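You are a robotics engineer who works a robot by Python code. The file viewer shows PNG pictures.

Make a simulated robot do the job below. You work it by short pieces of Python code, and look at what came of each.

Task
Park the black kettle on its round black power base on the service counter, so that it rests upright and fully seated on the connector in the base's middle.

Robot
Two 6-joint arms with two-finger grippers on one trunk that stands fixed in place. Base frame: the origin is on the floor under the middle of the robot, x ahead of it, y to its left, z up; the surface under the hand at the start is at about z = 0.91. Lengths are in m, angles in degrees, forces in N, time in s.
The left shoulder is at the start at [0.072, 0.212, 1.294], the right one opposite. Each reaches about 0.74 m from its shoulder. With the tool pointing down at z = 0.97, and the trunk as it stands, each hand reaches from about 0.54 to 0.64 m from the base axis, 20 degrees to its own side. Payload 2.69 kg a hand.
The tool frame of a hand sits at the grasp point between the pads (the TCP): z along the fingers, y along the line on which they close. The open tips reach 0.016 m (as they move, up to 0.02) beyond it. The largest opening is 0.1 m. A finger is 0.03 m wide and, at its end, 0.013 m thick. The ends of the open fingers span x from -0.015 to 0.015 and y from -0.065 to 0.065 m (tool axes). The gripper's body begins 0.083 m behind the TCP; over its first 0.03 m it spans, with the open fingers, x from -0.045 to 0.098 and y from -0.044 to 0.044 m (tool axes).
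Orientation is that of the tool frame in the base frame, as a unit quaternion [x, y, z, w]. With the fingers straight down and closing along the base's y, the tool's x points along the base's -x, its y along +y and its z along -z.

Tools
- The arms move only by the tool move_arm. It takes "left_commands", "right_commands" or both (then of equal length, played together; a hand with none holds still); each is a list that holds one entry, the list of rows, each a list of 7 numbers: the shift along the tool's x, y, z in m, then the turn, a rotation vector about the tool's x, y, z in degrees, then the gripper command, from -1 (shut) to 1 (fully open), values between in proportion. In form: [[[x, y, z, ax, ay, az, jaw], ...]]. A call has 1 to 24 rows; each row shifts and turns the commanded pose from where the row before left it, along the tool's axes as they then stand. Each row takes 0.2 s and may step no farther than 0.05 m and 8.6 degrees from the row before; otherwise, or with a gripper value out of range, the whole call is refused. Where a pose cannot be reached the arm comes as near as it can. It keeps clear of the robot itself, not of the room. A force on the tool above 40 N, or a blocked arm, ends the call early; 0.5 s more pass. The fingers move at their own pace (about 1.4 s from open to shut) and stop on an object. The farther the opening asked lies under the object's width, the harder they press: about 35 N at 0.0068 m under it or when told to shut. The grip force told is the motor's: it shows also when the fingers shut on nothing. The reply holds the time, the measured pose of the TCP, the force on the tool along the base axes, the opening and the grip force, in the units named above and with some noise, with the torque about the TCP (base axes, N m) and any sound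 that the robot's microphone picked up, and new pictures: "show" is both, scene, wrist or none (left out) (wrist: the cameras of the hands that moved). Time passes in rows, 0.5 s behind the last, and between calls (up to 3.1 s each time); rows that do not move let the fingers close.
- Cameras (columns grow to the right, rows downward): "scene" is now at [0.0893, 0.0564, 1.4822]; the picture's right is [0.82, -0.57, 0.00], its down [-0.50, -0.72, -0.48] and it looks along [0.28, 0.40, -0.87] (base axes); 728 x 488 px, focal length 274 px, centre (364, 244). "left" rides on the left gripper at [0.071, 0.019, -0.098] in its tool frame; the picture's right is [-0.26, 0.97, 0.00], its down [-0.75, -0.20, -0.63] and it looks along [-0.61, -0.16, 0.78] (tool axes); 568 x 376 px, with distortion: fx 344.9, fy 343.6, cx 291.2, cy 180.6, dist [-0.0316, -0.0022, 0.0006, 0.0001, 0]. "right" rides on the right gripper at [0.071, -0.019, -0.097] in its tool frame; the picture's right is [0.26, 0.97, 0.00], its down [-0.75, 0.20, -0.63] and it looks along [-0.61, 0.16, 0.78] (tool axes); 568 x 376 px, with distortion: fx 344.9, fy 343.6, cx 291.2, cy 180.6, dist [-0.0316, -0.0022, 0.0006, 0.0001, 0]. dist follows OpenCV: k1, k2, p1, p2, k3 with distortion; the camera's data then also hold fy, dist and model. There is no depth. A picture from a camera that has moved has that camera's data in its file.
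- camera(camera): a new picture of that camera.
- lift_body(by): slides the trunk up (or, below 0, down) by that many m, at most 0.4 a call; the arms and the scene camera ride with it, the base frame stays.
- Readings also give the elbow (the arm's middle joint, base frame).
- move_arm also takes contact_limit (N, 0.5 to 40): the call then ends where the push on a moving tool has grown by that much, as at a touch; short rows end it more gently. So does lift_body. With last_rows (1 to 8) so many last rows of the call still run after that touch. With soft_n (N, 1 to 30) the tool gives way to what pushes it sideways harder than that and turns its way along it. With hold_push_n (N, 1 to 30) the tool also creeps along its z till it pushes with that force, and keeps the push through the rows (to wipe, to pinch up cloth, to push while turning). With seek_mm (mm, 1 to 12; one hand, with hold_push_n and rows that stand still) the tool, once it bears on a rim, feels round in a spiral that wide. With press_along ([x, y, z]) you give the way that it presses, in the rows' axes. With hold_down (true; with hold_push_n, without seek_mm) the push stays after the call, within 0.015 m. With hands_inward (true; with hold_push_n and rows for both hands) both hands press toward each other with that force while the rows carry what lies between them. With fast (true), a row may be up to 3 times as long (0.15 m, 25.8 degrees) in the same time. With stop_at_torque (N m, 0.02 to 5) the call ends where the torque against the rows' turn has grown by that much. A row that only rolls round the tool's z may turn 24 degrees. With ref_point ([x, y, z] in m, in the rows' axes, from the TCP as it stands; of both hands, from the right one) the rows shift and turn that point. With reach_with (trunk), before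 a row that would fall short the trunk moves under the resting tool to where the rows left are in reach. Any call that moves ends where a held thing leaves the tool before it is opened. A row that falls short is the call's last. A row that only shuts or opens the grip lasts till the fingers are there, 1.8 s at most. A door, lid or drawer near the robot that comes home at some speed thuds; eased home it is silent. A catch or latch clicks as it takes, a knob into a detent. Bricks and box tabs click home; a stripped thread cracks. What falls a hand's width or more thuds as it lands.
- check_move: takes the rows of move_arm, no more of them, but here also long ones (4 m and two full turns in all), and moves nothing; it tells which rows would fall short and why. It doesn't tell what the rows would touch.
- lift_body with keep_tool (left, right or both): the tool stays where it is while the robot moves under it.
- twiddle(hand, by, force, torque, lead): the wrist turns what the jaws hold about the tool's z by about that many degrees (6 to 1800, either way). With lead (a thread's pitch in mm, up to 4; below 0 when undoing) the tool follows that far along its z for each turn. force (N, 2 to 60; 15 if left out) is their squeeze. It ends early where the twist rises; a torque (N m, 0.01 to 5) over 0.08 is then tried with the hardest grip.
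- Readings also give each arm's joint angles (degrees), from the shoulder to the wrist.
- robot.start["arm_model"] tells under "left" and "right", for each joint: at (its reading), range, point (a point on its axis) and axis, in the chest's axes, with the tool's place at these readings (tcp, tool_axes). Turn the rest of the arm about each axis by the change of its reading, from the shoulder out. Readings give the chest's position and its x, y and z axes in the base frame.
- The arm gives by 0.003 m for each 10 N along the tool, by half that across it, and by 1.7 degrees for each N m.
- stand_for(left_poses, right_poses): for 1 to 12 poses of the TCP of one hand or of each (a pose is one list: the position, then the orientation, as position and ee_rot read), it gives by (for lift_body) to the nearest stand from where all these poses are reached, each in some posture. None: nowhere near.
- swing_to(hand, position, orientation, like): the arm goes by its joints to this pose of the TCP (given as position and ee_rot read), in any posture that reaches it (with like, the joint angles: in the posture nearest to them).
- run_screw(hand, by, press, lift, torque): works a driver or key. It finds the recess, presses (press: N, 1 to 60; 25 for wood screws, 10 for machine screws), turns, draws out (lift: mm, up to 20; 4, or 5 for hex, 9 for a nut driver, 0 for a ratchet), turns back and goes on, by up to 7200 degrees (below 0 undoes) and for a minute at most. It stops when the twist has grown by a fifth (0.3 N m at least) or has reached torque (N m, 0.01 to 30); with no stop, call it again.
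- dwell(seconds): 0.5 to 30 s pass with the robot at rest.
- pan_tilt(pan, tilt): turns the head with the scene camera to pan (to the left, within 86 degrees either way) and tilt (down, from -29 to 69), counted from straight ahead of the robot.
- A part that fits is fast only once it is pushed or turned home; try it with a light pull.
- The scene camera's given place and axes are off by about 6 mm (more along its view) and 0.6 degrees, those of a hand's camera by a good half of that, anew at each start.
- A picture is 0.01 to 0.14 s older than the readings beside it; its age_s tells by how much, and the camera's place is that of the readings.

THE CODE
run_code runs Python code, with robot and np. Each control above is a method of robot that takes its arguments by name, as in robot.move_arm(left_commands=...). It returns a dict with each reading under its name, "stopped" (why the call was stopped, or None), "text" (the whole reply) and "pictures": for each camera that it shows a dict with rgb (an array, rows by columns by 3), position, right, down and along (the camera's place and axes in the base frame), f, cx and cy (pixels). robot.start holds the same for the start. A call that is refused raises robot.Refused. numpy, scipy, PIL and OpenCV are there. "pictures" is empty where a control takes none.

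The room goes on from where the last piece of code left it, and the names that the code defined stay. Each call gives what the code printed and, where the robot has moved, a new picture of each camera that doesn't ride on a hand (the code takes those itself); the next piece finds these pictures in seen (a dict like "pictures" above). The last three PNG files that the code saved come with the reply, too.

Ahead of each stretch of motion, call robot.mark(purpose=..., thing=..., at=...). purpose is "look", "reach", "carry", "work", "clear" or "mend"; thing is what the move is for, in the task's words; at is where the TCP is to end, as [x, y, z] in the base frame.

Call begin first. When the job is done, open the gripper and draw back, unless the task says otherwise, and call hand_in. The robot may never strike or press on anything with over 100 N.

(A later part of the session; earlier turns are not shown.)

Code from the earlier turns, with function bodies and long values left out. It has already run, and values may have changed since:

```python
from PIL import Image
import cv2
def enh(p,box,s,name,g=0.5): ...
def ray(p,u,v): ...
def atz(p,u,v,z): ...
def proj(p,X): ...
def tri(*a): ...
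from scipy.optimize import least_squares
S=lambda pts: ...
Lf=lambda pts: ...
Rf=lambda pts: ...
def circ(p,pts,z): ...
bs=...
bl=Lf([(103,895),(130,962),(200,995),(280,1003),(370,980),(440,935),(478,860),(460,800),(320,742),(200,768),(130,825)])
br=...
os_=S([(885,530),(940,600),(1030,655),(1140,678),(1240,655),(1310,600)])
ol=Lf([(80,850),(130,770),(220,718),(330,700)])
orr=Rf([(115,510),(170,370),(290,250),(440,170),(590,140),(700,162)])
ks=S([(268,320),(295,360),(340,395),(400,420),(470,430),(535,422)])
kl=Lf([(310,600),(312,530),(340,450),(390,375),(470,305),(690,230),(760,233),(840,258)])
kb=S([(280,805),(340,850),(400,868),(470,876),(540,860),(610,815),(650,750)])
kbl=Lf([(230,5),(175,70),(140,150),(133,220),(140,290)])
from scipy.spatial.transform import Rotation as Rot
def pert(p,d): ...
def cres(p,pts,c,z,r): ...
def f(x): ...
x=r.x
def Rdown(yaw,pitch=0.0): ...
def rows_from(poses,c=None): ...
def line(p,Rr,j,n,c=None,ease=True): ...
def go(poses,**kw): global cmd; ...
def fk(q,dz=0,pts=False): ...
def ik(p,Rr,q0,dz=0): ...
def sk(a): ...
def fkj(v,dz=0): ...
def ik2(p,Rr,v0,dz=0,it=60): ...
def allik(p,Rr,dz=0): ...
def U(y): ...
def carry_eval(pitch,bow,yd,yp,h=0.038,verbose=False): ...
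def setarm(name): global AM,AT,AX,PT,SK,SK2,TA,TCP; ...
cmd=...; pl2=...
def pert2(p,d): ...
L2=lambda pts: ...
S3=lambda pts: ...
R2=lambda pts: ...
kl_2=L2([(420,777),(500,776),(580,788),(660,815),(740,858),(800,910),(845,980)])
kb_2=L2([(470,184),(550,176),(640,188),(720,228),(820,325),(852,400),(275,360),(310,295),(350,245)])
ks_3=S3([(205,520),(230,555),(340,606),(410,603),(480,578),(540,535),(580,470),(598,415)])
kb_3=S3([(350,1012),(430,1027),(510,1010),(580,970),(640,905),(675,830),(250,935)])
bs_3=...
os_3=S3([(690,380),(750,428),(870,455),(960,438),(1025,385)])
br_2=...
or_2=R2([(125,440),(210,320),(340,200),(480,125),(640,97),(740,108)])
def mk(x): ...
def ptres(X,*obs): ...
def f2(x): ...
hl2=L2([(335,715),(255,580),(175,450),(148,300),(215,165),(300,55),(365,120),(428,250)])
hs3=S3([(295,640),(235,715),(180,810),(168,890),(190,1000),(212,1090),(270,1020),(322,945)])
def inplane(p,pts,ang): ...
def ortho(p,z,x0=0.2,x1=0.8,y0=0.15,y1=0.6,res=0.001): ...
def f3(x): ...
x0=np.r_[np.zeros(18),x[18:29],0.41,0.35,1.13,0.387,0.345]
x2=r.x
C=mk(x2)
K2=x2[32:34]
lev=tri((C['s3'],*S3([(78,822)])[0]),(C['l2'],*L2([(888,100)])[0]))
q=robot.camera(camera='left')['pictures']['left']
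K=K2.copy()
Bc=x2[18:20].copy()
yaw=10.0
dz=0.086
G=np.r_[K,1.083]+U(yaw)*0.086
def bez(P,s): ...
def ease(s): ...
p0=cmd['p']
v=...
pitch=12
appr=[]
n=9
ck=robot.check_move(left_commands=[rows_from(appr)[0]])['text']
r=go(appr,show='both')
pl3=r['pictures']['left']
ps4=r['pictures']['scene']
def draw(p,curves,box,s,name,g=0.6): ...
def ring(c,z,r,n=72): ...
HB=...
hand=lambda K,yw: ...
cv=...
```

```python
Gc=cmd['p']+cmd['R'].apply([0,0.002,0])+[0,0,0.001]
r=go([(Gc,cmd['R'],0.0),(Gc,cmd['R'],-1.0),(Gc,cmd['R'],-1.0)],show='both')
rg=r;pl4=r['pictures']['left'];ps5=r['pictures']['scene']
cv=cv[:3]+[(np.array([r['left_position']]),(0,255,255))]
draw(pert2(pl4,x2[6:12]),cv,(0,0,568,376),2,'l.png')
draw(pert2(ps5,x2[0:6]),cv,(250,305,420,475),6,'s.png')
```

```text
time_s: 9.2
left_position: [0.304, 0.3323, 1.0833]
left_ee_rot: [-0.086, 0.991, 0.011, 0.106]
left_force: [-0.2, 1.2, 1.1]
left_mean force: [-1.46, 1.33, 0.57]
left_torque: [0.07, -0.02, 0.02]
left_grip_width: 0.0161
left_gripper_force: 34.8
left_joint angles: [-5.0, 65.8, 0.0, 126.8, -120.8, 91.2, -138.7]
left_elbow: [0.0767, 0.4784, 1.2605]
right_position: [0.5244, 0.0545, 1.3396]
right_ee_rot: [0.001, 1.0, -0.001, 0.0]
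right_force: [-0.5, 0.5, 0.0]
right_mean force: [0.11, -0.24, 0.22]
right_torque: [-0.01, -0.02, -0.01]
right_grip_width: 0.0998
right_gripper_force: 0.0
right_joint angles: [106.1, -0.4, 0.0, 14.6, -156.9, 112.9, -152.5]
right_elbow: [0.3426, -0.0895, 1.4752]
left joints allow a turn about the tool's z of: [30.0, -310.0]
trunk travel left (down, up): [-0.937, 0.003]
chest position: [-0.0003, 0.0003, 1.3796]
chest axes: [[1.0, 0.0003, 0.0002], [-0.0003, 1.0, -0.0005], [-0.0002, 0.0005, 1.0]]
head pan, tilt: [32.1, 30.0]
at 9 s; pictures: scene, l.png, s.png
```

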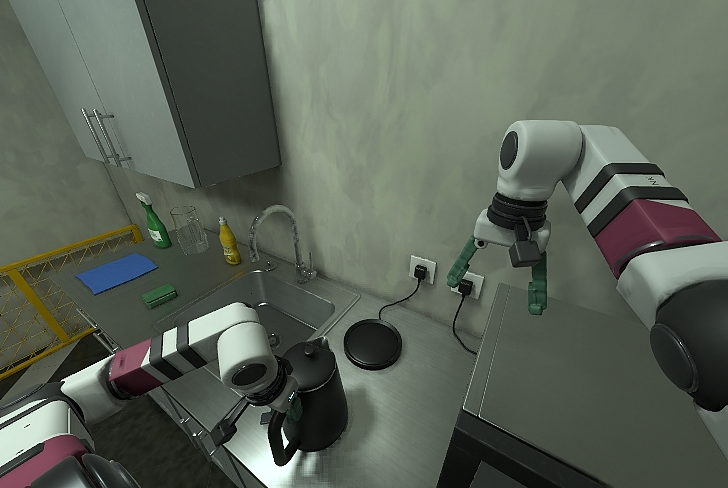

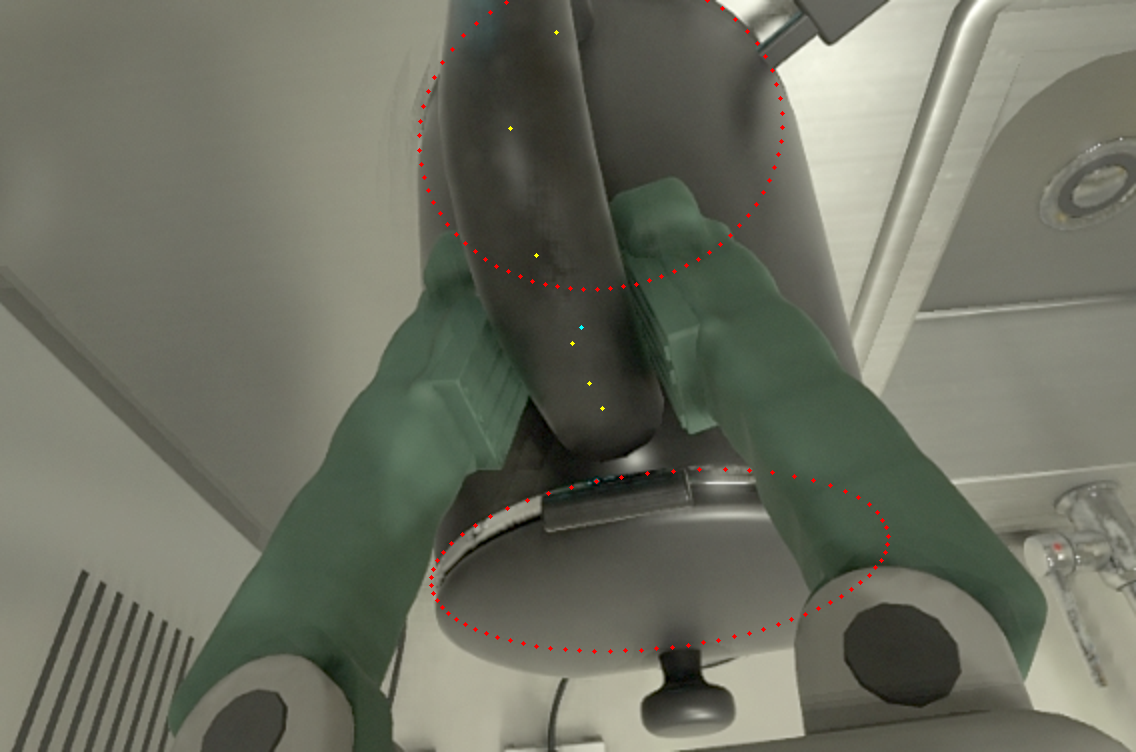

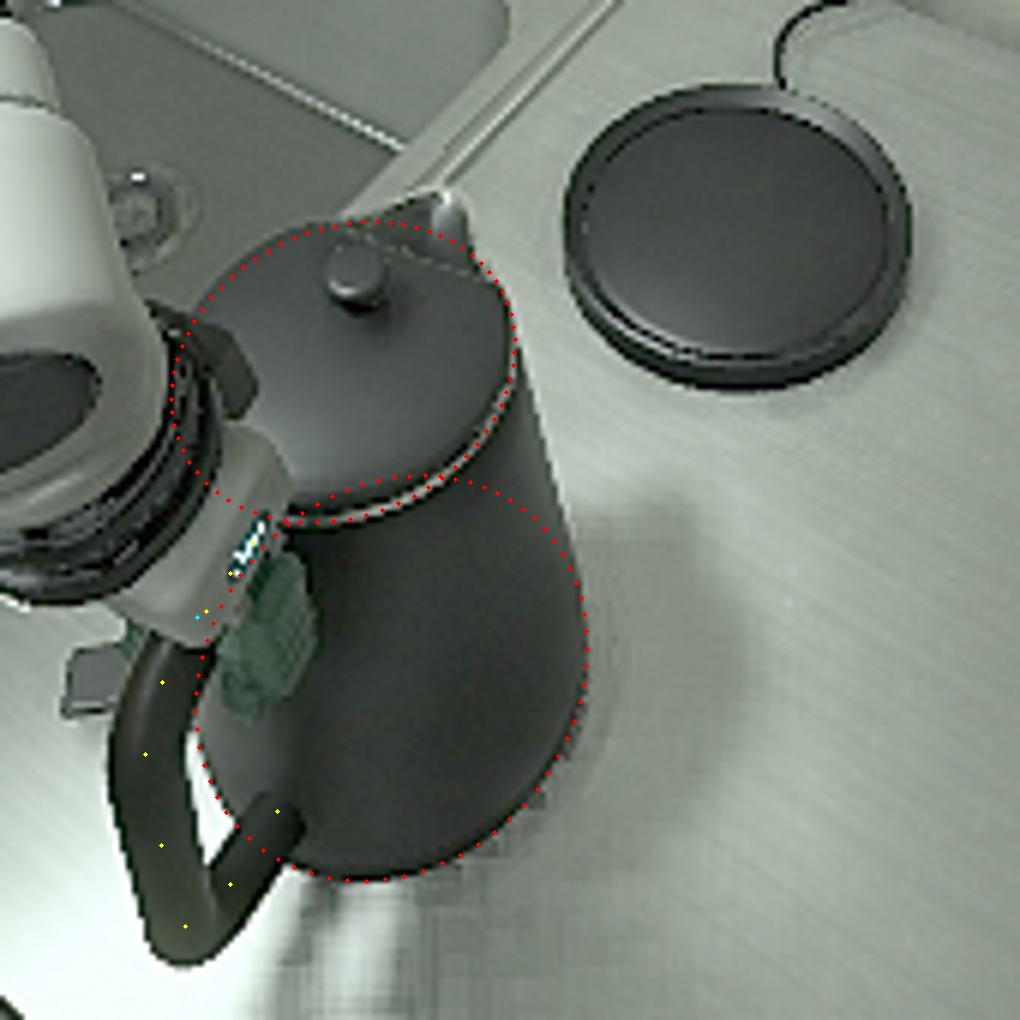

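```python
yd=24.0
dest=np.r_[Bc,Gc[2]+0.011]+U(yd)*0.087
robot.mark(purpose='carry',thing='black kettle',at=[float(a) for a in dest])
r=go(line(Gc+[0.002,0.001,0.03],cmd['R'],-1,5),show='both')
rl_=r;pl5=r['pictures']['left'];ps6=r['pictures']['scene']
Tg=(np.array(rg['left_position']),Rot.from_quat(rg['left_ee_rot']))
def ride(X,r): return Rot.from_quat(r['left_ee_rot']).apply(Tg[1].inv().apply(X-Tg[0]))+np.array(r['left_position'])
cv0=cv[:3]
cvr=[(ride(X,r),c) for X,c in cv0]
draw(pert2(pl5,x2[6:12]),cvr,(0,0,568,376),2,'l.png')
draw(pert2(ps6,x2[0:6]),cvr,(250,305,420,475),6,'s.png')
```

```text
time_s: 10.7
left_position: [0.3072, 0.3334, 1.112]
left_ee_rot: [-0.086, 0.991, 0.01, 0.103]
left_force: [0.4, 0.4, -8.6]
left_torque: [-0.02, 0.18, 0.02]
left_grip_width: 0.016
left_gripper_force: 35.0
left_joint angles: [-2.0, 72.1, 0.0, 127.8, -114.1, 91.0, -135.2]
left_elbow: [0.0902, 0.4885, 1.2901]
right_position: [0.5249, 0.0543, 1.3391]
right_ee_rot: [0.001, 1.0, -0.001, 0.0]
right_force: [-0.3, 0.2, 0.0]
right_torque: [0.0, 0.02, 0.01]
right_grip_width: 0.0998
right_gripper_force: 0.1
right_joint angles: [106.2, -0.4, 0.0, 14.4, -156.9, 112.8, -152.5]
right_elbow: [0.3426, -0.0895, 1.4752]
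left joints allow a turn about the tool's z of: [30.0, -300.0]
trunk travel left (down, up): [-0.937, 0.003]
chest position: [0.0017, 0.0009, 1.3813]
chest axes: [[1.0, -0.0001, -0.0011], [0.0001, 1.0, -0.0011], [0.0011, 0.0011, 1.0]]
head pan, tilt: [32.1, 30.0]
at 11 s; pictures: scene, l.png, s.png
```

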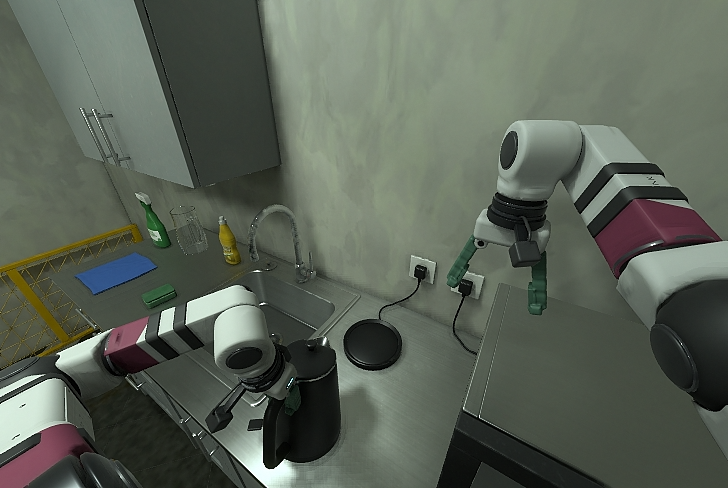

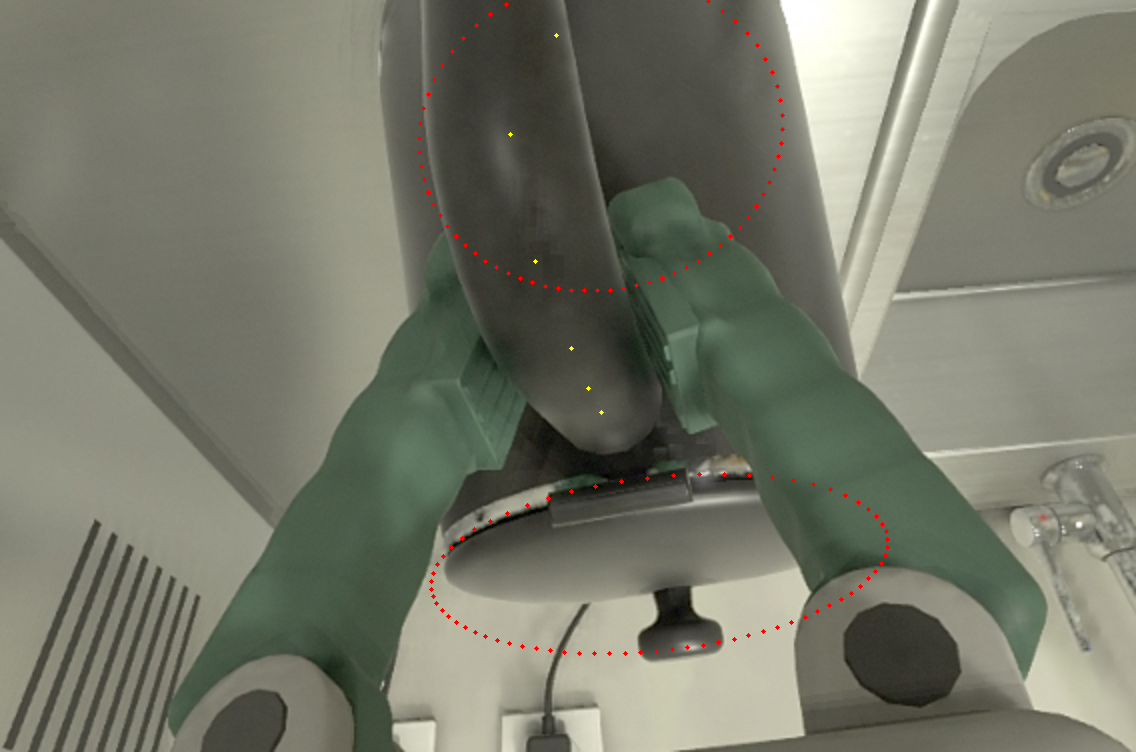

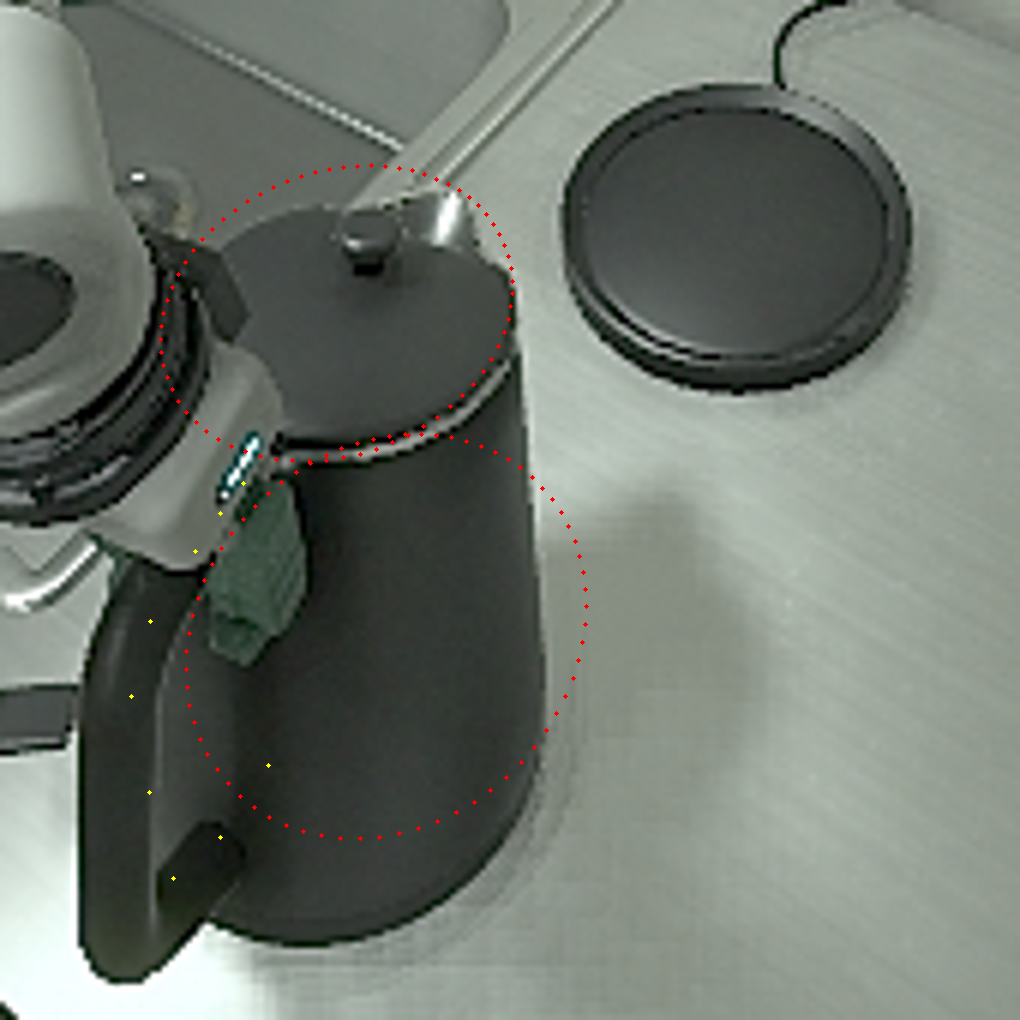

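```python
for i in range(2):
    r=robot.dwell(seconds=0.6)
    print({k:r[k] for k in r if k.startswith('left') or 'sound' in k})
q=robot.camera(camera='left')['pictures']['left'];ps7=robot.camera(camera='scene')['pictures']['scene']
enh(q,(180,60,440,350),4,'l.png',0.6)
enh(ps7,(230,310,400,480),7,'s.png',0.5)
```

```text
{'left_position': [0.3069, 0.3333, 1.1121], 'left_ee_rot': [-0.087, 0.991, 0.01, 0.103], 'left_force': [-0.8, 0.9, -6.9], 'left_mean force': [-0.42, -0.19, -7.16], 'left_torque': [-0.03, 0.14, -0.01], 'left_grip_width': 0.016, 'left_gripper_force': 34.4, 'left_joint angles': [-2.1, 72.1, 0.0, 127.8, -114.1, 91.0, -135.2], 'left_elbow': [0.0902, 0.4885, 1.2901]}
{'left_position': [0.3069, 0.3333, 1.1121], 'left_ee_rot': [-0.087, 0.991, 0.01, 0.103], 'left_force': [0.4, -0.9, -6.9], 'left_mean force': [-0.13, -0.03, -7.26], 'left_torque': [-0.01, 0.15, 0.03], 'left_grip_width': 0.016, 'left_gripper_force': 35.1, 'left_joint angles': [-2.1, 72.1, 0.0, 127.8, -114.1, 90.9, -135.2], 'left_elbow': [0.0902, 0.4885, 1.2901]}
at 12 s; pictures: scene, l.png, s.png
```

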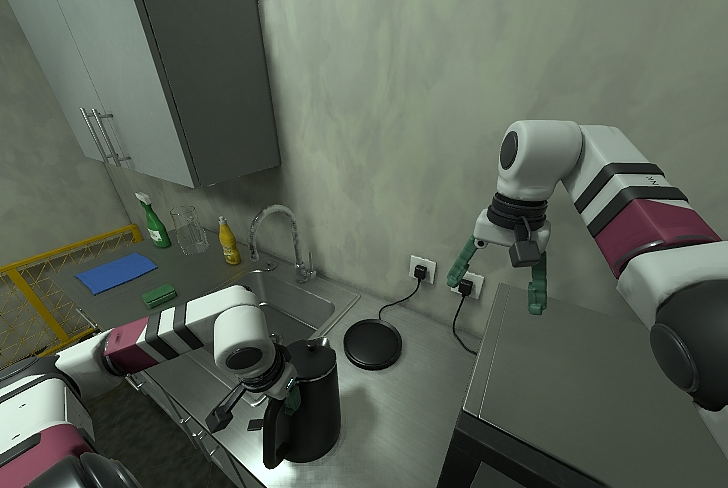

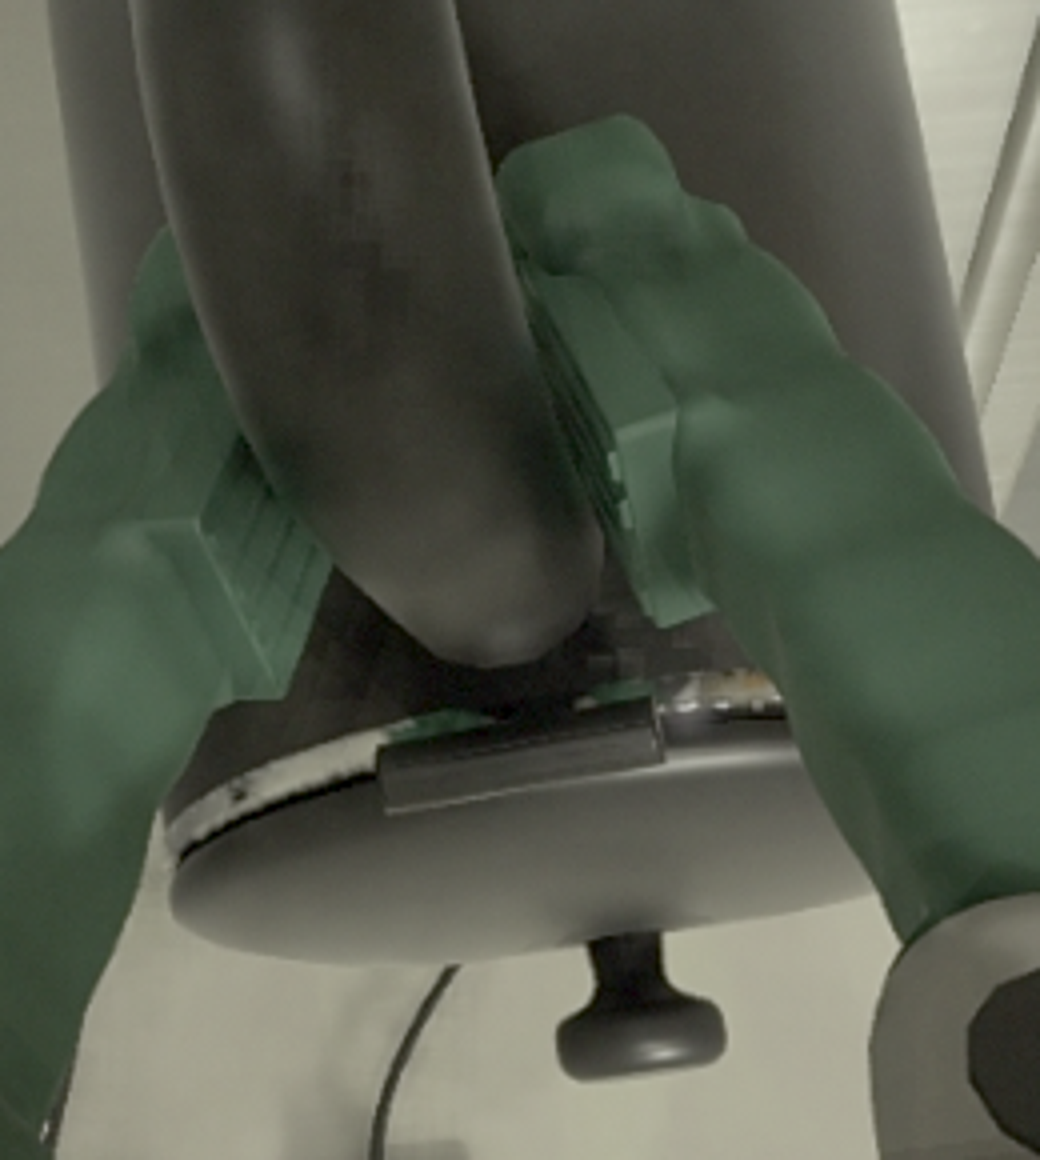

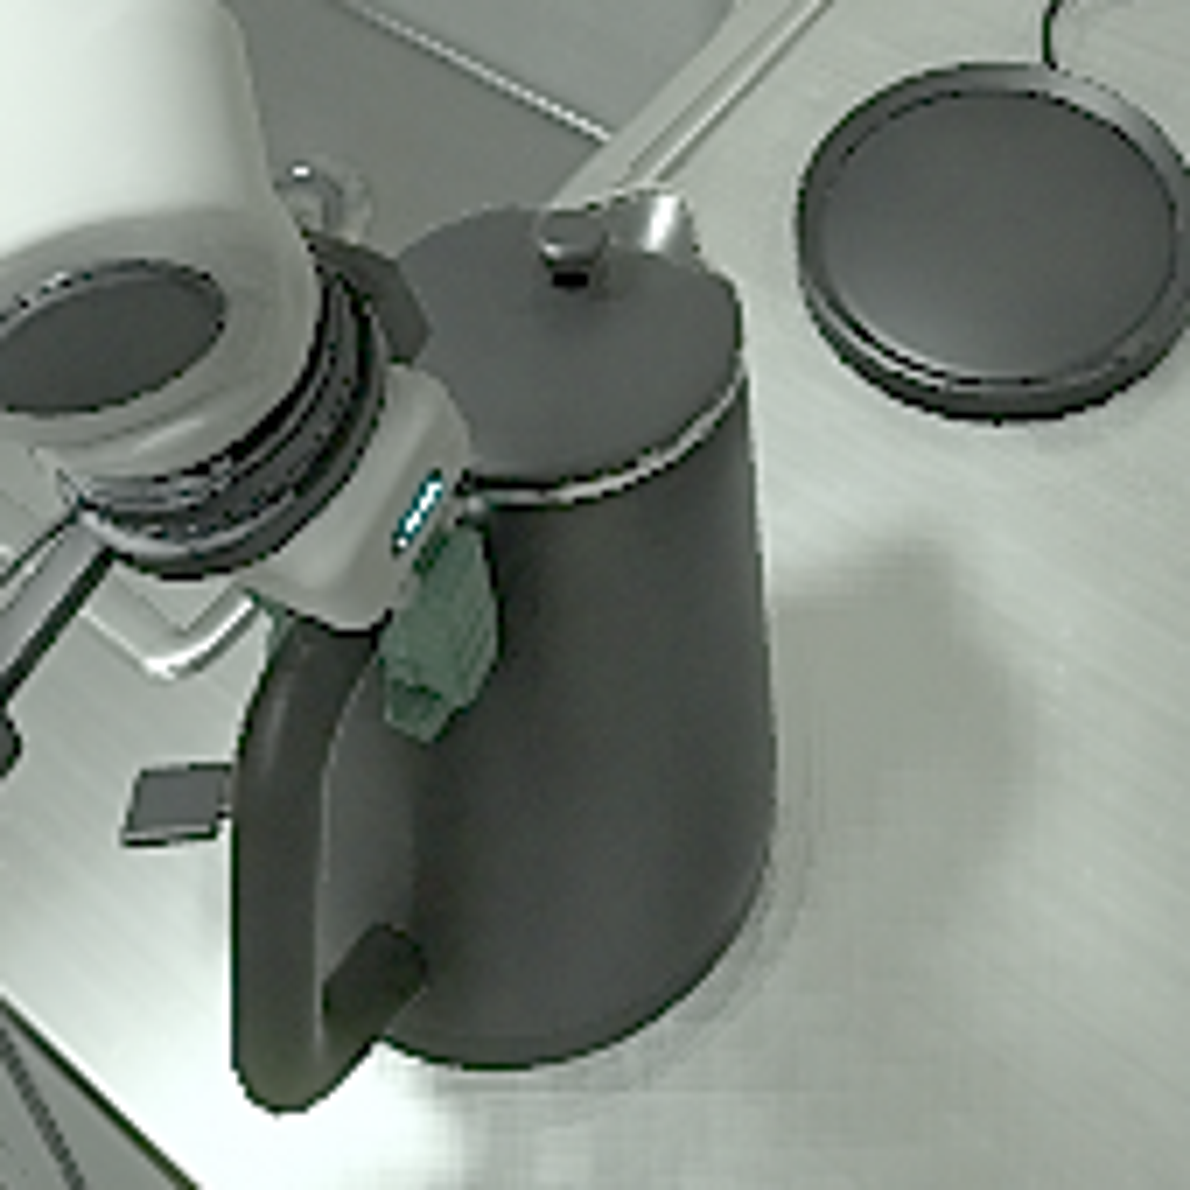

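```python
S7=lambda pts:[(230+x/7,310+y/7) for x,y in pts]
Q7=lambda pts:[(180+x/4,60+y/4) for x,y in pts]
cs7=pert2(ps7,x2[0:6]);cq=pert2(q,x2[6:12]);c4=pert2(pl4,x2[6:12])
zt=x2[22]
T0=(np.r_[K,zt],Rot.from_euler('z',yaw,degrees=True))
loc=lambda X:T0[1].inv().apply(X-T0[0])
knob=tri((C['s3'],*S3([(411,322)])[0]),(C['l2'],*L2([(501,1245)])[0]),(c4,688/2,712/2));print('knob',loc(knob[0]),knob[1])
hr=tri((C['l2'],*L2([(398,776)])[0]),(c4,688/2,487/2));print('hinge r',loc(hr[0]),hr[1])
hl=atz(c4,545/2,514/2,hr[0][2]);print('hinge l',loc(hl));print('lever',loc(lev[0]))
def dcirc(p,pts,Tm,z,rad):
    o_=[]
    for u,v in pts:
        o,d=ray(p,u,v);o=Tm[1].inv().apply(o-Tm[0]);d=Tm[1].inv().apply(d);P=o+d*(z-o[2])/d[2];o_.append((np.hypot(*P[:2])-rad)/0.0015)
    return np.array(o_)
def fp(y):
    Tm=(T0[0]+y[:3],T0[1]*Rot.from_rotvec(y[3:]));W=lambda X:Tm[1].apply(loc(X))+Tm[0]
    return np.concatenate([ptres(W(knob[0]),(cs7,S7([(573,238)])[0]),(cq,Q7([(641,1040)])[0]))/1.5,ptres(W(hr[0]),(cq,Q7([(656,731)])[0]))/1.5,ptres(W(hl),(cq,Q7([(383,779)])[0]))/1.5,
      ptres(W(lev[0]),(cs7,S7([(125,835)])[0])),
      dcirc(cs7,S7([(385,1043),(450,1065),(520,1070),(610,1050),(690,995),(745,920),(772,850)]),Tm,0.002,x2[26]),
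      dcirc(cs7,S7([(480,498),(560,497),(630,475),(690,437),(735,385)]),Tm,x2[27]-zt,x2[28])])
r=least_squares(fp,[-0.03,0,0.015,0,0.2,0],x_scale=0.01);y=r.x;print(np.round(y[:3],4),np.round(np.degrees(y[3:]),1),r.cost)
Tm=(T0[0]+y[:3],T0[1]*Rot.from_rotvec(y[3:]))
b=Tm[1].apply(ring([0,0],0,0.078))+Tm[0];lo=b[b[:,2].argmin()];print('lowest',lo,lo[2]-zt)
tcp=np.array([0.3069,0.3333,1.1121]);print('tcp in kettle',Tm[1].inv().apply(tcp-Tm[0]),'before',loc(np.array(rg['left_position'])))
fw=-U(yaw);xe=(lo-tcp)@fw
for h in (0.04,0.06,0.08,0.1):
    xc=(Tm[1].apply([-0.006,0,h])+Tm[0]-tcp)@fw;N=(7.2*xc-0.15)/(xe-xc);print(h,round(xc,3),round(xe,3),'N',round(N,1),'W',round(7.2+N,1))
```

```text
knob [0.01180305 0.00111166 0.22147856] [np.float64(0.0006054556177424493), np.float64(0.0011324602134651438), np.float64(0.0010040194325527758)]
hinge r [-0.06384063  0.01531172  0.1997407 ] [np.float64(4.116376234400169e-05), np.float64(4.116376234395843e-05)]
hinge l [-0.06317441 -0.01248523  0.1997407 ]
lever [-0.07175819  0.10256865  0.02083814]
[-0.0361 -0.0056  0.0154] [-0.1 12.7  0.6] 4.764337333849971
lowest [0.42866255 0.35344969 0.90561954] -0.0017376622342689663
tcp in kettle [-0.08769452  0.00248451  0.17437162] before [-0.08685261  0.00236873  0.17594279]
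0.04 0.05 0.123 N 2.9 W 10.1
0.06 0.055 0.123 N 3.5 W 10.7
0.08 0.059 0.123 N 4.3 W 11.5
0.1 0.063 0.123 N 5.1 W 12.3
at 12 s; pictures: none, as the robot has not moved
```

```python
def Rside(yw,side,cam,beta=0,obl=0):
    # side +1: tool comes from the kettle's left (+y); cam +1: tool x toward the kettle body
    f=-U(yw+obl);lat=np.array([-f[1],f[0],0]);b=np.radians(beta)
    z=-side*lat*np.cos(b)+np.array([0,0,-1])*np.sin(b);xx=cam*f;yv=np.cross(z,xx)
    return Rot.from_matrix(np.stack([xx,yv,z],1))
for dzz in (0.086,0.0):
  for side in (1,-1):
    for cam in (1,-1):
        print('dz',dzz,'side',side,'cam',cam)
        for nm,c,yw,zz in [('pick',K,10,1.085),('pick',K,10+side*25,1.085),('over',Bc,side*20,1.125),('over',Bc,side*50,1.125)]:
            print('   ',nm,yw,[(np.round(v).astype(int).tolist(),round(float(s),3)) for v,s in allik(np.r_[c,zz]+U(yw)*0.085,Rside(yw,side,cam),dzz)])
```

```text
dz 0.086 side 1 cam 1
    pick 10 [([-3, 43, 51, -49, 108, -31], 0.058)]
    pick 35 [([-21, 38, 81, -38, 70, -29], 0.08), ([-23, 56, 97, 157, -58, 159], 0.077)]
    over 20 []
    over 50 [([22, 27, 51, -52, 52, -18], 0.057), ([19, 35, 78, 114, -42, -167], 0.039)]
dz 0.086 side 1 cam -1
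    pick 10 [([-3, 43, 51, -49, 108, 149], 0.058), ([-5, 55, 72, 146, -96, -15], 0.066)]
    pick 35 [([-23, 56, 97, 157, -58, -21], 0.077)]
    over 20 []
    over 50 [([19, 35, 78, 114, -42, 13], 0.039)]
dz 0.086 side -1 cam 1
    pick 10 [([-1, -20, 105, 68, 94, -14], 0.08), ([2, -13, 77, -101, -103, -169], 0.082)]
    pick -15 [([-19, -20, 123, 80, 60, -15], 0.066), ([-17, -12, 95, -105, -69, -168], 0.087)]
    over -20 [([32, 3, 73, 98, 79, -14], 0.061), ([36, 2, 40, -89, -78, -164], 0.053)]
    over -50 [([18, 19, 91, 126, 48, -24], 0.062), ([20, 13, 64, -85, -40, -169], 0.048)]
dz 0.086 side -1 cam -1
    pick 10 [([2, -13, 77, -101, -103, 11], 0.082), ([-1, -20, 105, 68, 94, 166], 0.08)]
    pick -15 [([-17, -12, 95, -105, -69, 12], 0.087)]
    over -20 [([36, 2, 40, -89, -78, 16], 0.053)]
    over -50 [([20, 13, 64, -85, -40, 11], 0.048)]
dz 0.0 side 1 cam 1
    pick 10 [([-11, 54, 74, -35, 96, -19], 0.071), ([-12, 71, 88, 163, -86, 168], 0.072)]
    pick 35 [([-29, 51, 102, -26, 57, -24], 0.078)]
    over 20 [([61, 45, 6, 116, -103, 169], 0.022)]
    over 50 [([22, 34, 68, -60, 46, 3], 0.063), ([19, 41, 96, 99, -37, -140], 0.038)]
dz 0.0 side 1 cam -1
    pick 10 [([-12, 71, 88, 163, -86, -12], 0.072)]
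    pick 35 []
    over 20 [([45, 46, 38, 126, -92, 4], 0.022)]
    over 50 [([19, 41, 96, 99, -37, 40], 0.038)]
dz 0.0 side -1 cam 1
    pick 10 [([4, -15, 95, -107, -100, 171], 0.086)]
    pick -15 [([-15, -17, 114, -102, -64, 170], 0.082)]
    over -20 [([34, 5, 91, 103, 83, -33], 0.078)]
    over -50 [([22, 13, 81, -64, -46, 162], 0.054)]
dz 0.0 side -1 cam -1
    pick 10 [([4, -15, 95, -107, -100, -9], 0.086)]
    pick -15 [([-15, -17, 114, -102, -64, -10], 0.082)]
    over -20 [([36, 2, 60, -84, -79, -5], 0.072)]
    over -50 [([22, 13, 81, -64, -46, -18], 0.054)]
at 12 s; pictures: none, as the robot has not moved
```

```python
vnow=np.array([-2.1,72.1,127.8,-114.1,91.0,-135.2])
yk=10.6;fw=-U(yk);lat=np.array([-fw[1],fw[0],0])
E=np.r_[lo[:2],zt];rel=tcp-E
def setdown(s,dyaw,slide=0):
    return E+fw*slide*s+(Rot.from_euler('z',dyaw*s,degrees=True)*Rot.from_rotvec(lat*np.radians(-12.2*s))).apply(rel)
for dyaw in (0,10,20):
  for pe in (12,4):
    v=vnow
    for s in (0.33,0.66,1):
        v,e,sv=ik2(setdown(s,dyaw),Rdown(yaw+dyaw*s,12+(pe-12)*s),v,dz,100)
    print('dyaw',dyaw,'pitch',pe,np.round(setdown(1,dyaw),4),np.round(v),round(e,4),round(sv,3))
  Kn=(E+U(yk+dyaw)*0.078)[:2];yw=yk+dyaw;print(' K',Kn)
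  for back in (0,0.04,0.08):
    Rr=Rside(yw,1,1);p=np.r_[Kn,1.085]+U(yw)*0.087-Rr.apply([0,0,back])
    v,e,sv=ik2(p,Rr,[-3,43,51,-49,108,-31],dz,100);print('    side',back,np.round(p,3),np.round(v),round(e,4),round(sv,3),np.round(fkj(v,dz)[3][2],3))
for yy in (35,40,45,50,60):
    for back,zz in ((0,1.125),(0,1.095),(0.07,1.095)):
        Rr=Rside(yy,1,1);p=np.r_[Bc,zz]+U(yy)*0.087-Rr.apply([0,0,back])
        v,e,sv=ik2(p,Rr,[22,27,51,-52,52,-18],dz,100);print('dest',yy,back,np.round(p,3),np.round(v),round(e,4),round(sv,3))
```

```text
dyaw 0 pitch 12 [0.2671 0.3259 1.0814] [ -12.   71.  134. -120.   86. -133.] 0.0 0.046
dyaw 0 pitch 4 [0.2671 0.3259 1.0814] [  -6.   66.  128. -116.   96. -138.] 0.0 0.051
 K [0.35199359 0.33910148]
    side 0 [0.266 0.323 1.085] [-12.  44.  61. -46. 104. -32.] 0.0001 0.068 [0.037 0.413 1.173]
    side 0.04 [0.259 0.362 1.085] [ -9.  47.  49. -46. 112. -37.] 0.0 0.056 [0.054 0.423 1.182]
    side 0.08 [0.252 0.402 1.085] [ -2.  49.  29. -51. 115. -45.] 0.0494 0.033 [0.089 0.432 1.191]
dyaw 10 pitch 12 [0.2744 0.2982 1.0814] [  -4.   56.  137. -128.  105. -124.] 0.0 0.052
dyaw 10 pitch 4 [0.2744 0.2982 1.0814] [  -0.   55.  131. -122.  109. -126.] 0.0 0.057
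 K [0.35564991 0.32600604]
    side 0 [0.274 0.295 1.085] [-20.  41.  75. -42.  87. -30.] 0.0 0.078 [-0.004  0.399  1.17 ]
    side 0.04 [0.26  0.333 1.085] [-20.  45.  68. -38.  94. -34.] 0.0 0.071 [-1.000e-03  4.130e-01  1.182e+00]
    side 0.08 [0.246 0.37  1.085] [-19.  48.  58. -36. 102. -38.] 0.0 0.061 [0.009 0.424 1.191]
dyaw 20 pitch 12 [0.2863 0.2723 1.0814] [   2.   43.  139. -137.  115. -118.] 0.0265 0.055
dyaw 20 pitch 4 [0.2863 0.2723 1.0814] [   5.   44.  132. -129.  115. -117.] 0.0293 0.061
 K [0.36152467 0.31374446]
    side 0 [0.287 0.269 1.085] [-26.  36.  86. -42.  73. -29.] 0.0 0.086 [-0.033  0.378  1.163]
    side 0.04 [0.266 0.304 1.085] [-28.  41.  82. -36.  77. -34.] 0.0 0.081 [-0.041  0.395  1.181]
    side 0.08 [0.246 0.338 1.085] [-30.  44.  76. -31.  84. -38.] 0.0 0.074 [-0.043  0.408  1.196]
dest 35 0 [0.575 0.283 1.125] [ 34.  31.  24. -53.  80. -26.] 0.0 0.029
dest 35 0 [0.575 0.283 1.095] [ 43.  29.   2. -54.  88. -40.] 0.0243 0.002
dest 35 0.07 [0.535 0.341 1.095] [ 39.  35.   2. -53.  96. -41.] 0.03 0.002
dest 40 0 [0.58  0.277 1.125] [ 28.  30.  37. -52.  69. -22.] 0.0 0.043
dest 40 0 [0.58  0.277 1.095] [ 32.  28.  23. -51.  75. -31.] 0.0 0.027
dest 40 0.07 [0.535 0.331 1.095] [ 25.  34.  27. -47.  80. -29.] 0.0 0.032
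dest 45 0 [0.585 0.272 1.125] [ 24.  28.  45. -52.  60. -19.] 0.0 0.052
dest 45 0 [0.585 0.272 1.095] [ 27.  26.  35. -50.  64. -27.] 0.0 0.041
dest 45 0.07 [0.535 0.321 1.095] [ 18.  32.  42. -45.  68. -25.] 0.0 0.048
dest 50 0 [0.59  0.267 1.125] [ 21.  26.  52. -52.  52. -18.] 0.0001 0.057
dest 50 0 [0.59  0.267 1.095] [ 23.  24.  43. -49.  56. -26.] 0.0001 0.05
dest 50 0.07 [0.537 0.312 1.095] [ 13.  30.  53. -45.  58. -24.] 0.0 0.058
dest 60 0 [0.603 0.258 1.125] [ 18.  22.  60. -54.  37. -17.] 0.0 0.054
dest 60 0 [0.603 0.258 1.095] [ 19.  20.  53. -49.  40. -26.] 0.0 0.054
dest 60 0.07 [0.542 0.293 1.095] [  7.  25.  66. -46.  40. -23.] 0.0 0.062
at 12 s; pictures: none, as the robot has not moved
```

```python
dyaw=9;n=7
off=cmd['p']-tcp
poses=[]
for i in range(1,n+1):
    s=ease(i/n)
    poses.append((setdown(s,dyaw)+off*(1-s),Rdown(yaw+dyaw*s,12),-1))
ck=robot.check_move(left_commands=[rows_from(poses)[0]])['text'];print(ck)
assert 'every row' in ck
robot.mark(purpose='mend',thing='black kettle (set it upright to grip anew)',at=[float(a) for a in poses[-1][0]])
r=go(poses,show='both')
rs_=r;pl8=r['pictures']['left'];ps8=r['pictures']['scene']
Kn=(E+U(yk+dyaw)*0.078)[:2];yw=yk+dyaw
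cv=[(ring(Kn,x2[27],x2[28]),(255,0,0)),(ring(Kn,x2[22]+0.002,x2[26]),(255,0,0)),(hand(Kn,yw),(255,255,0))]
draw(pert2(pl8,x2[6:12]),cv,(0,0,568,376),2,'l.png')
draw(pert2(ps8,x2[0:6]),cv,(240,318,410,488),7,'s.png')
```

```text
every row is in reach
time_s: 13.5
left_position: [0.2734, 0.3025, 1.0816]
left_ee_rot: [-0.163, 0.981, 0.017, 0.107]
left_force: [2.2, 1.3, -5.1]
left_torque: [0.04, 0.2, 0.0]
left_grip_width: 0.0148
left_gripper_force: 34.7
left_joint angles: [-5.3, 58.9, 0.0, 137.3, -126.7, 101.9, -123.9]
left_elbow: [0.0761, 0.4603, 1.23]
right_position: [0.5241, 0.0535, 1.3395]
right_ee_rot: [0.001, 1.0, -0.001, 0.0]
right_force: [-0.1, -0.2, 0.8]
right_torque: [-0.02, 0.01, -0.01]
right_grip_width: 0.0998
right_gripper_force: 0.0
right_joint angles: [106.1, -0.3, 0.0, 14.6, -156.9, 112.9, -152.5]
right_elbow: [0.3426, -0.0895, 1.4752]
left joints allow a turn about the tool's z of: [40.0, -290.0]
trunk travel left (down, up): [-0.937, 0.003]
chest position: [0.0006, 0.0013, 1.3811]
chest axes: [[1.0, 0.0001, -0.0004], [-0.0001, 1.0, -0.0006], [0.0004, 0.0006, 1.0]]
head pan, tilt: [32.1, 30.0]
at 14 s; pictures: scene, l.png, s.png
```

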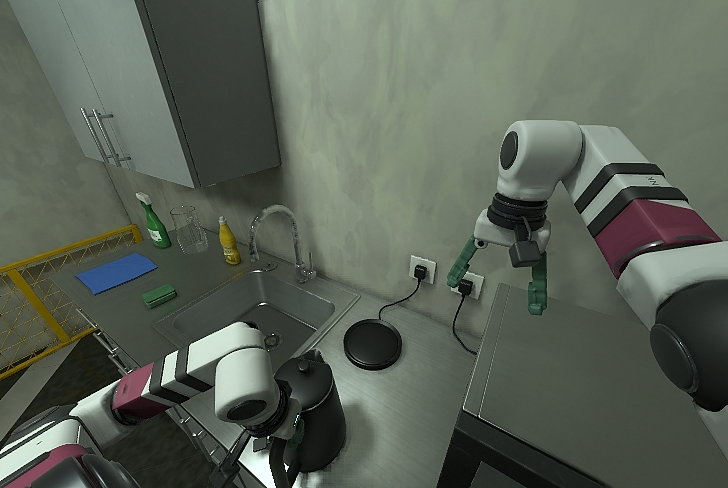

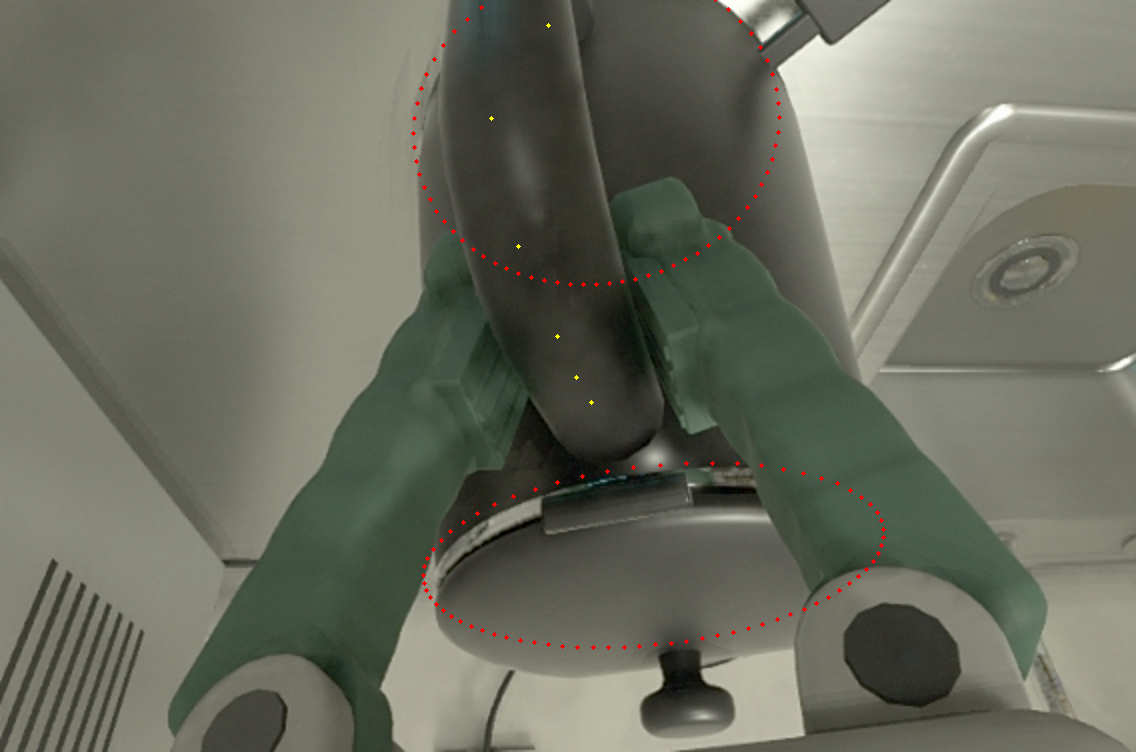

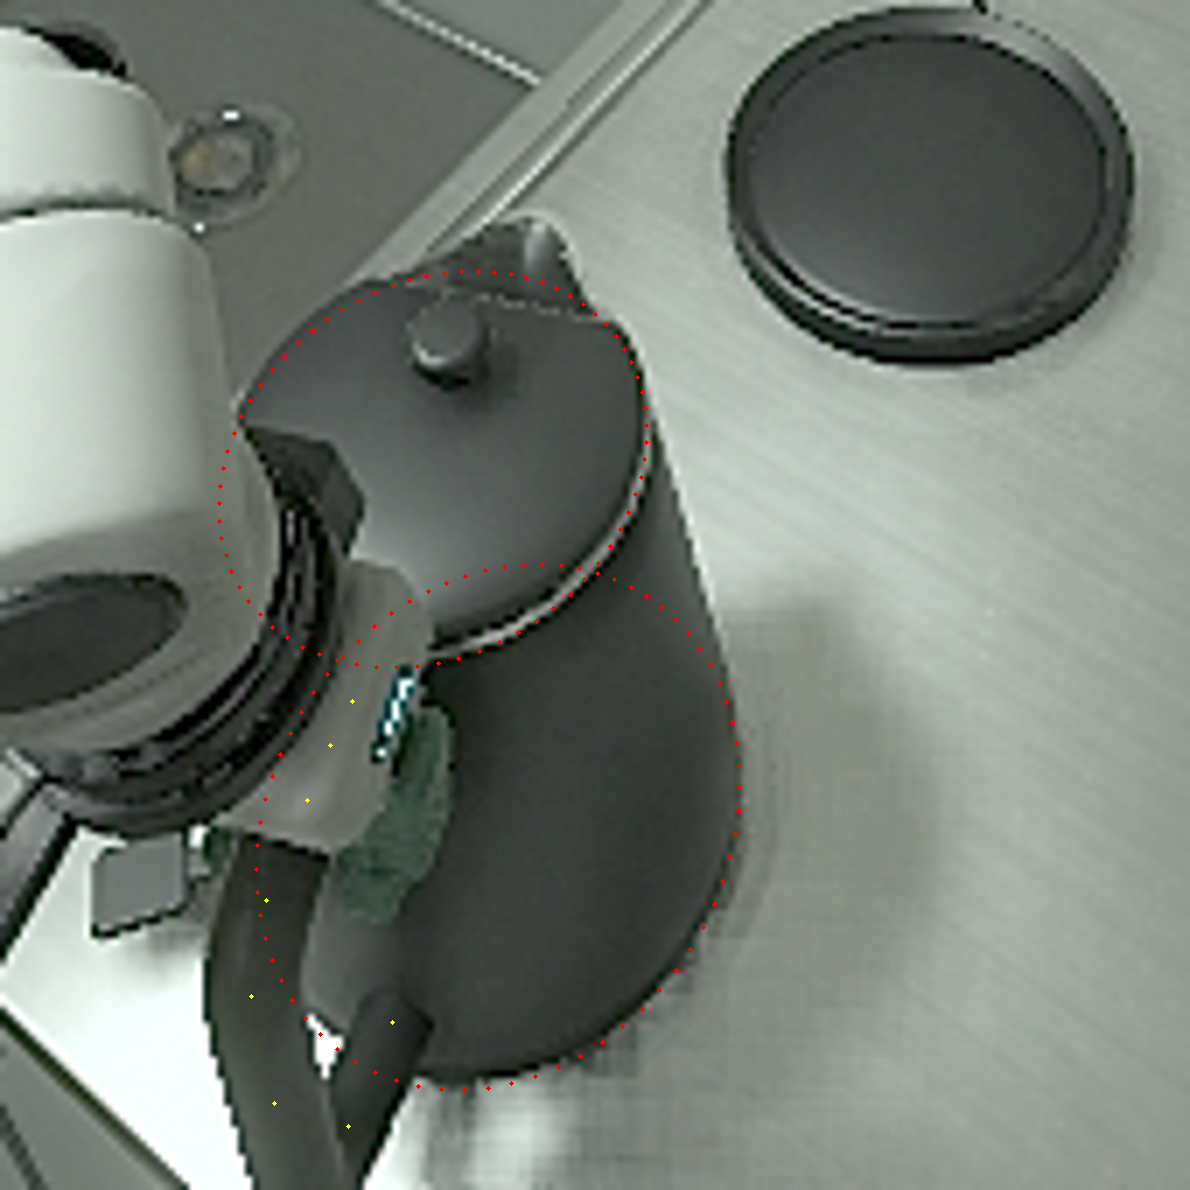

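```python
tcp=np.array(rs_['left_position']);yw=19.3;fw=-U(yw);lat=np.array([-fw[1],fw[0],0])
Kn=(tcp+0.0869*fw-0.0024*lat)[:2];print(Kn)
def hand_pts(w):
    P=[]
    for sy in(-1,1):
        for z in np.linspace(-0.083,0.018,9):
            t=(0.018-z)/0.101
            yi=w/2*(1-t)+0.02*t;yo=(w/2+0.015)*(1-t)+0.046*t+0.006*np.sin(np.pi*t)
            for xx in(-0.016,0.016):
                for yy in(yi,yo):P.append([xx,sy*yy,z])
    for xx in np.linspace(-0.045,0.098,8):
        for yy in(-0.044,0,0.044):
            for z in(-0.083,-0.113,-0.135):P.append([xx,yy,z])
    for a in np.linspace(0,2*np.pi,8,endpoint=False):
        for z in(-0.15,-0.2,-0.25):P.append([0.048*np.cos(a),0.048*np.sin(a),z])
    return np.array(P)
def segd(P,a,b):
    t=np.clip((P-a)@(b-a)/((b-a)@(b-a)),0,1);return np.linalg.norm(P-a-t[:,None]*(b-a),axis=1)
def clear(p,M,w,Kc,ywc,z0=0):
    P=hand_pts(w)@M.T+p-[0,0,z0];rr=np.linalg.norm(P[:,:2]-Kc,axis=1)
    R_=np.interp(P[:,2],[0.907,1.1],[0.079,0.060]);dzz=P[:,2]-1.118
    body=np.where((dzz>0)&(rr>R_),np.hypot(dzz,rr-R_),np.maximum(dzz,rr-R_))
    kn=np.linalg.norm(P-(np.r_[Kc,1.128]-U(ywc)*0.012),axis=1)-0.013
    H=hand(Kc,ywc);hd=np.min([segd(P,a,b) for a,b in zip(H[:-1],H[1:])],0)-0.011
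    return round(float(min(body.min(),kn.min())),3),round(float(hd.min()),3),round(float(P[:,2].min()+z0),3)
qa=np.array([-5.3,58.9,137.3,-126.7,101.9,-123.9])
Rs=Rside(yw,1,1);Gs=np.r_[Kn,1.085]+U(yw)*0.087
qc,e,_=ik2(Gs-Rs.apply([0,0,0.06]),Rs,[-19,47,60,-36,100,-37],dz,100);print(np.round(qc),e)
qb,e,_=ik2(tcp+[0,0,0.045],Rdown(19,12),qa,dz,100);print(np.round(qb),e)
for s in np.linspace(0,1,13):
    a,b,J,P=fkj(qb+(qc-qb)*s,dz);print(np.round(a,3),np.round(b[:,2],2),np.round(b[:,0],2),clear(a,b,0.05,Kn,yw),round(np.linalg.svd(J)[1][-1],3))
```

```text
[0.35620954 0.32895658]
[-18.  47.  60. -38. 101. -36.] 8.724906753893288e-07
[   2.   68.  140. -115.  103. -116.] 9.603585710477795e-05
[0.273 0.302 1.127] [ 0.2   0.07 -0.98] [-0.92 -0.32 -0.21] (0.011, 0.02, 1.106) 0.04
[0.261 0.298 1.115] [ 0.05 -0.03 -1.  ] [-0.86 -0.51 -0.03] (0.021, 0.013, 1.095) 0.045
[0.25  0.292 1.107] [-0.08 -0.15 -0.99] [-0.73 -0.66  0.16] (0.026, 0.008, 1.085) 0.05
[0.241 0.285 1.103] [-0.18 -0.28 -0.94] [-0.55 -0.77  0.34] (0.022, 0.007, 1.08) 0.057
[0.236 0.28  1.102] [-0.26 -0.42 -0.87] [-0.32 -0.81  0.49] (0.015, 0.004, 1.075) 0.063
[0.233 0.276 1.102] [-0.3  -0.56 -0.77] [-0.07 -0.8   0.6 ] (0.007, 0.001, 1.071) 0.07
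[0.234 0.275 1.104] [-0.3  -0.69 -0.66] [ 0.19 -0.72  0.66] (0.003, -0.004, 1.067) 0.076
[0.237 0.277 1.105] [-0.27 -0.8  -0.54] [ 0.44 -0.6   0.67] (0.002, -0.007, 1.065) 0.08
[0.242 0.284 1.106] [-0.2  -0.89 -0.41] [ 0.66 -0.43  0.62] (-0.003, -0.008, 1.062) 0.081
[0.247 0.295 1.105] [-0.1  -0.95 -0.28] [ 0.82 -0.24  0.52] (0.003, -0.007, 1.059) 0.079
[0.252 0.312 1.101] [ 0.03 -0.98 -0.17] [ 0.93 -0.04  0.37] (0.008, -0.006, 1.055) 0.076
[0.255 0.332 1.094] [ 0.18 -0.98 -0.08] [0.97 0.16 0.19] (0.011, 0.011, 1.046) 0.071
[0.254 0.357 1.085] [ 0.33 -0.94 -0.  ] [0.94 0.33 0.  ] (0.017, 0.035, 1.036) 0.064
at 14 s; pictures: none, as the robot has not moved
```

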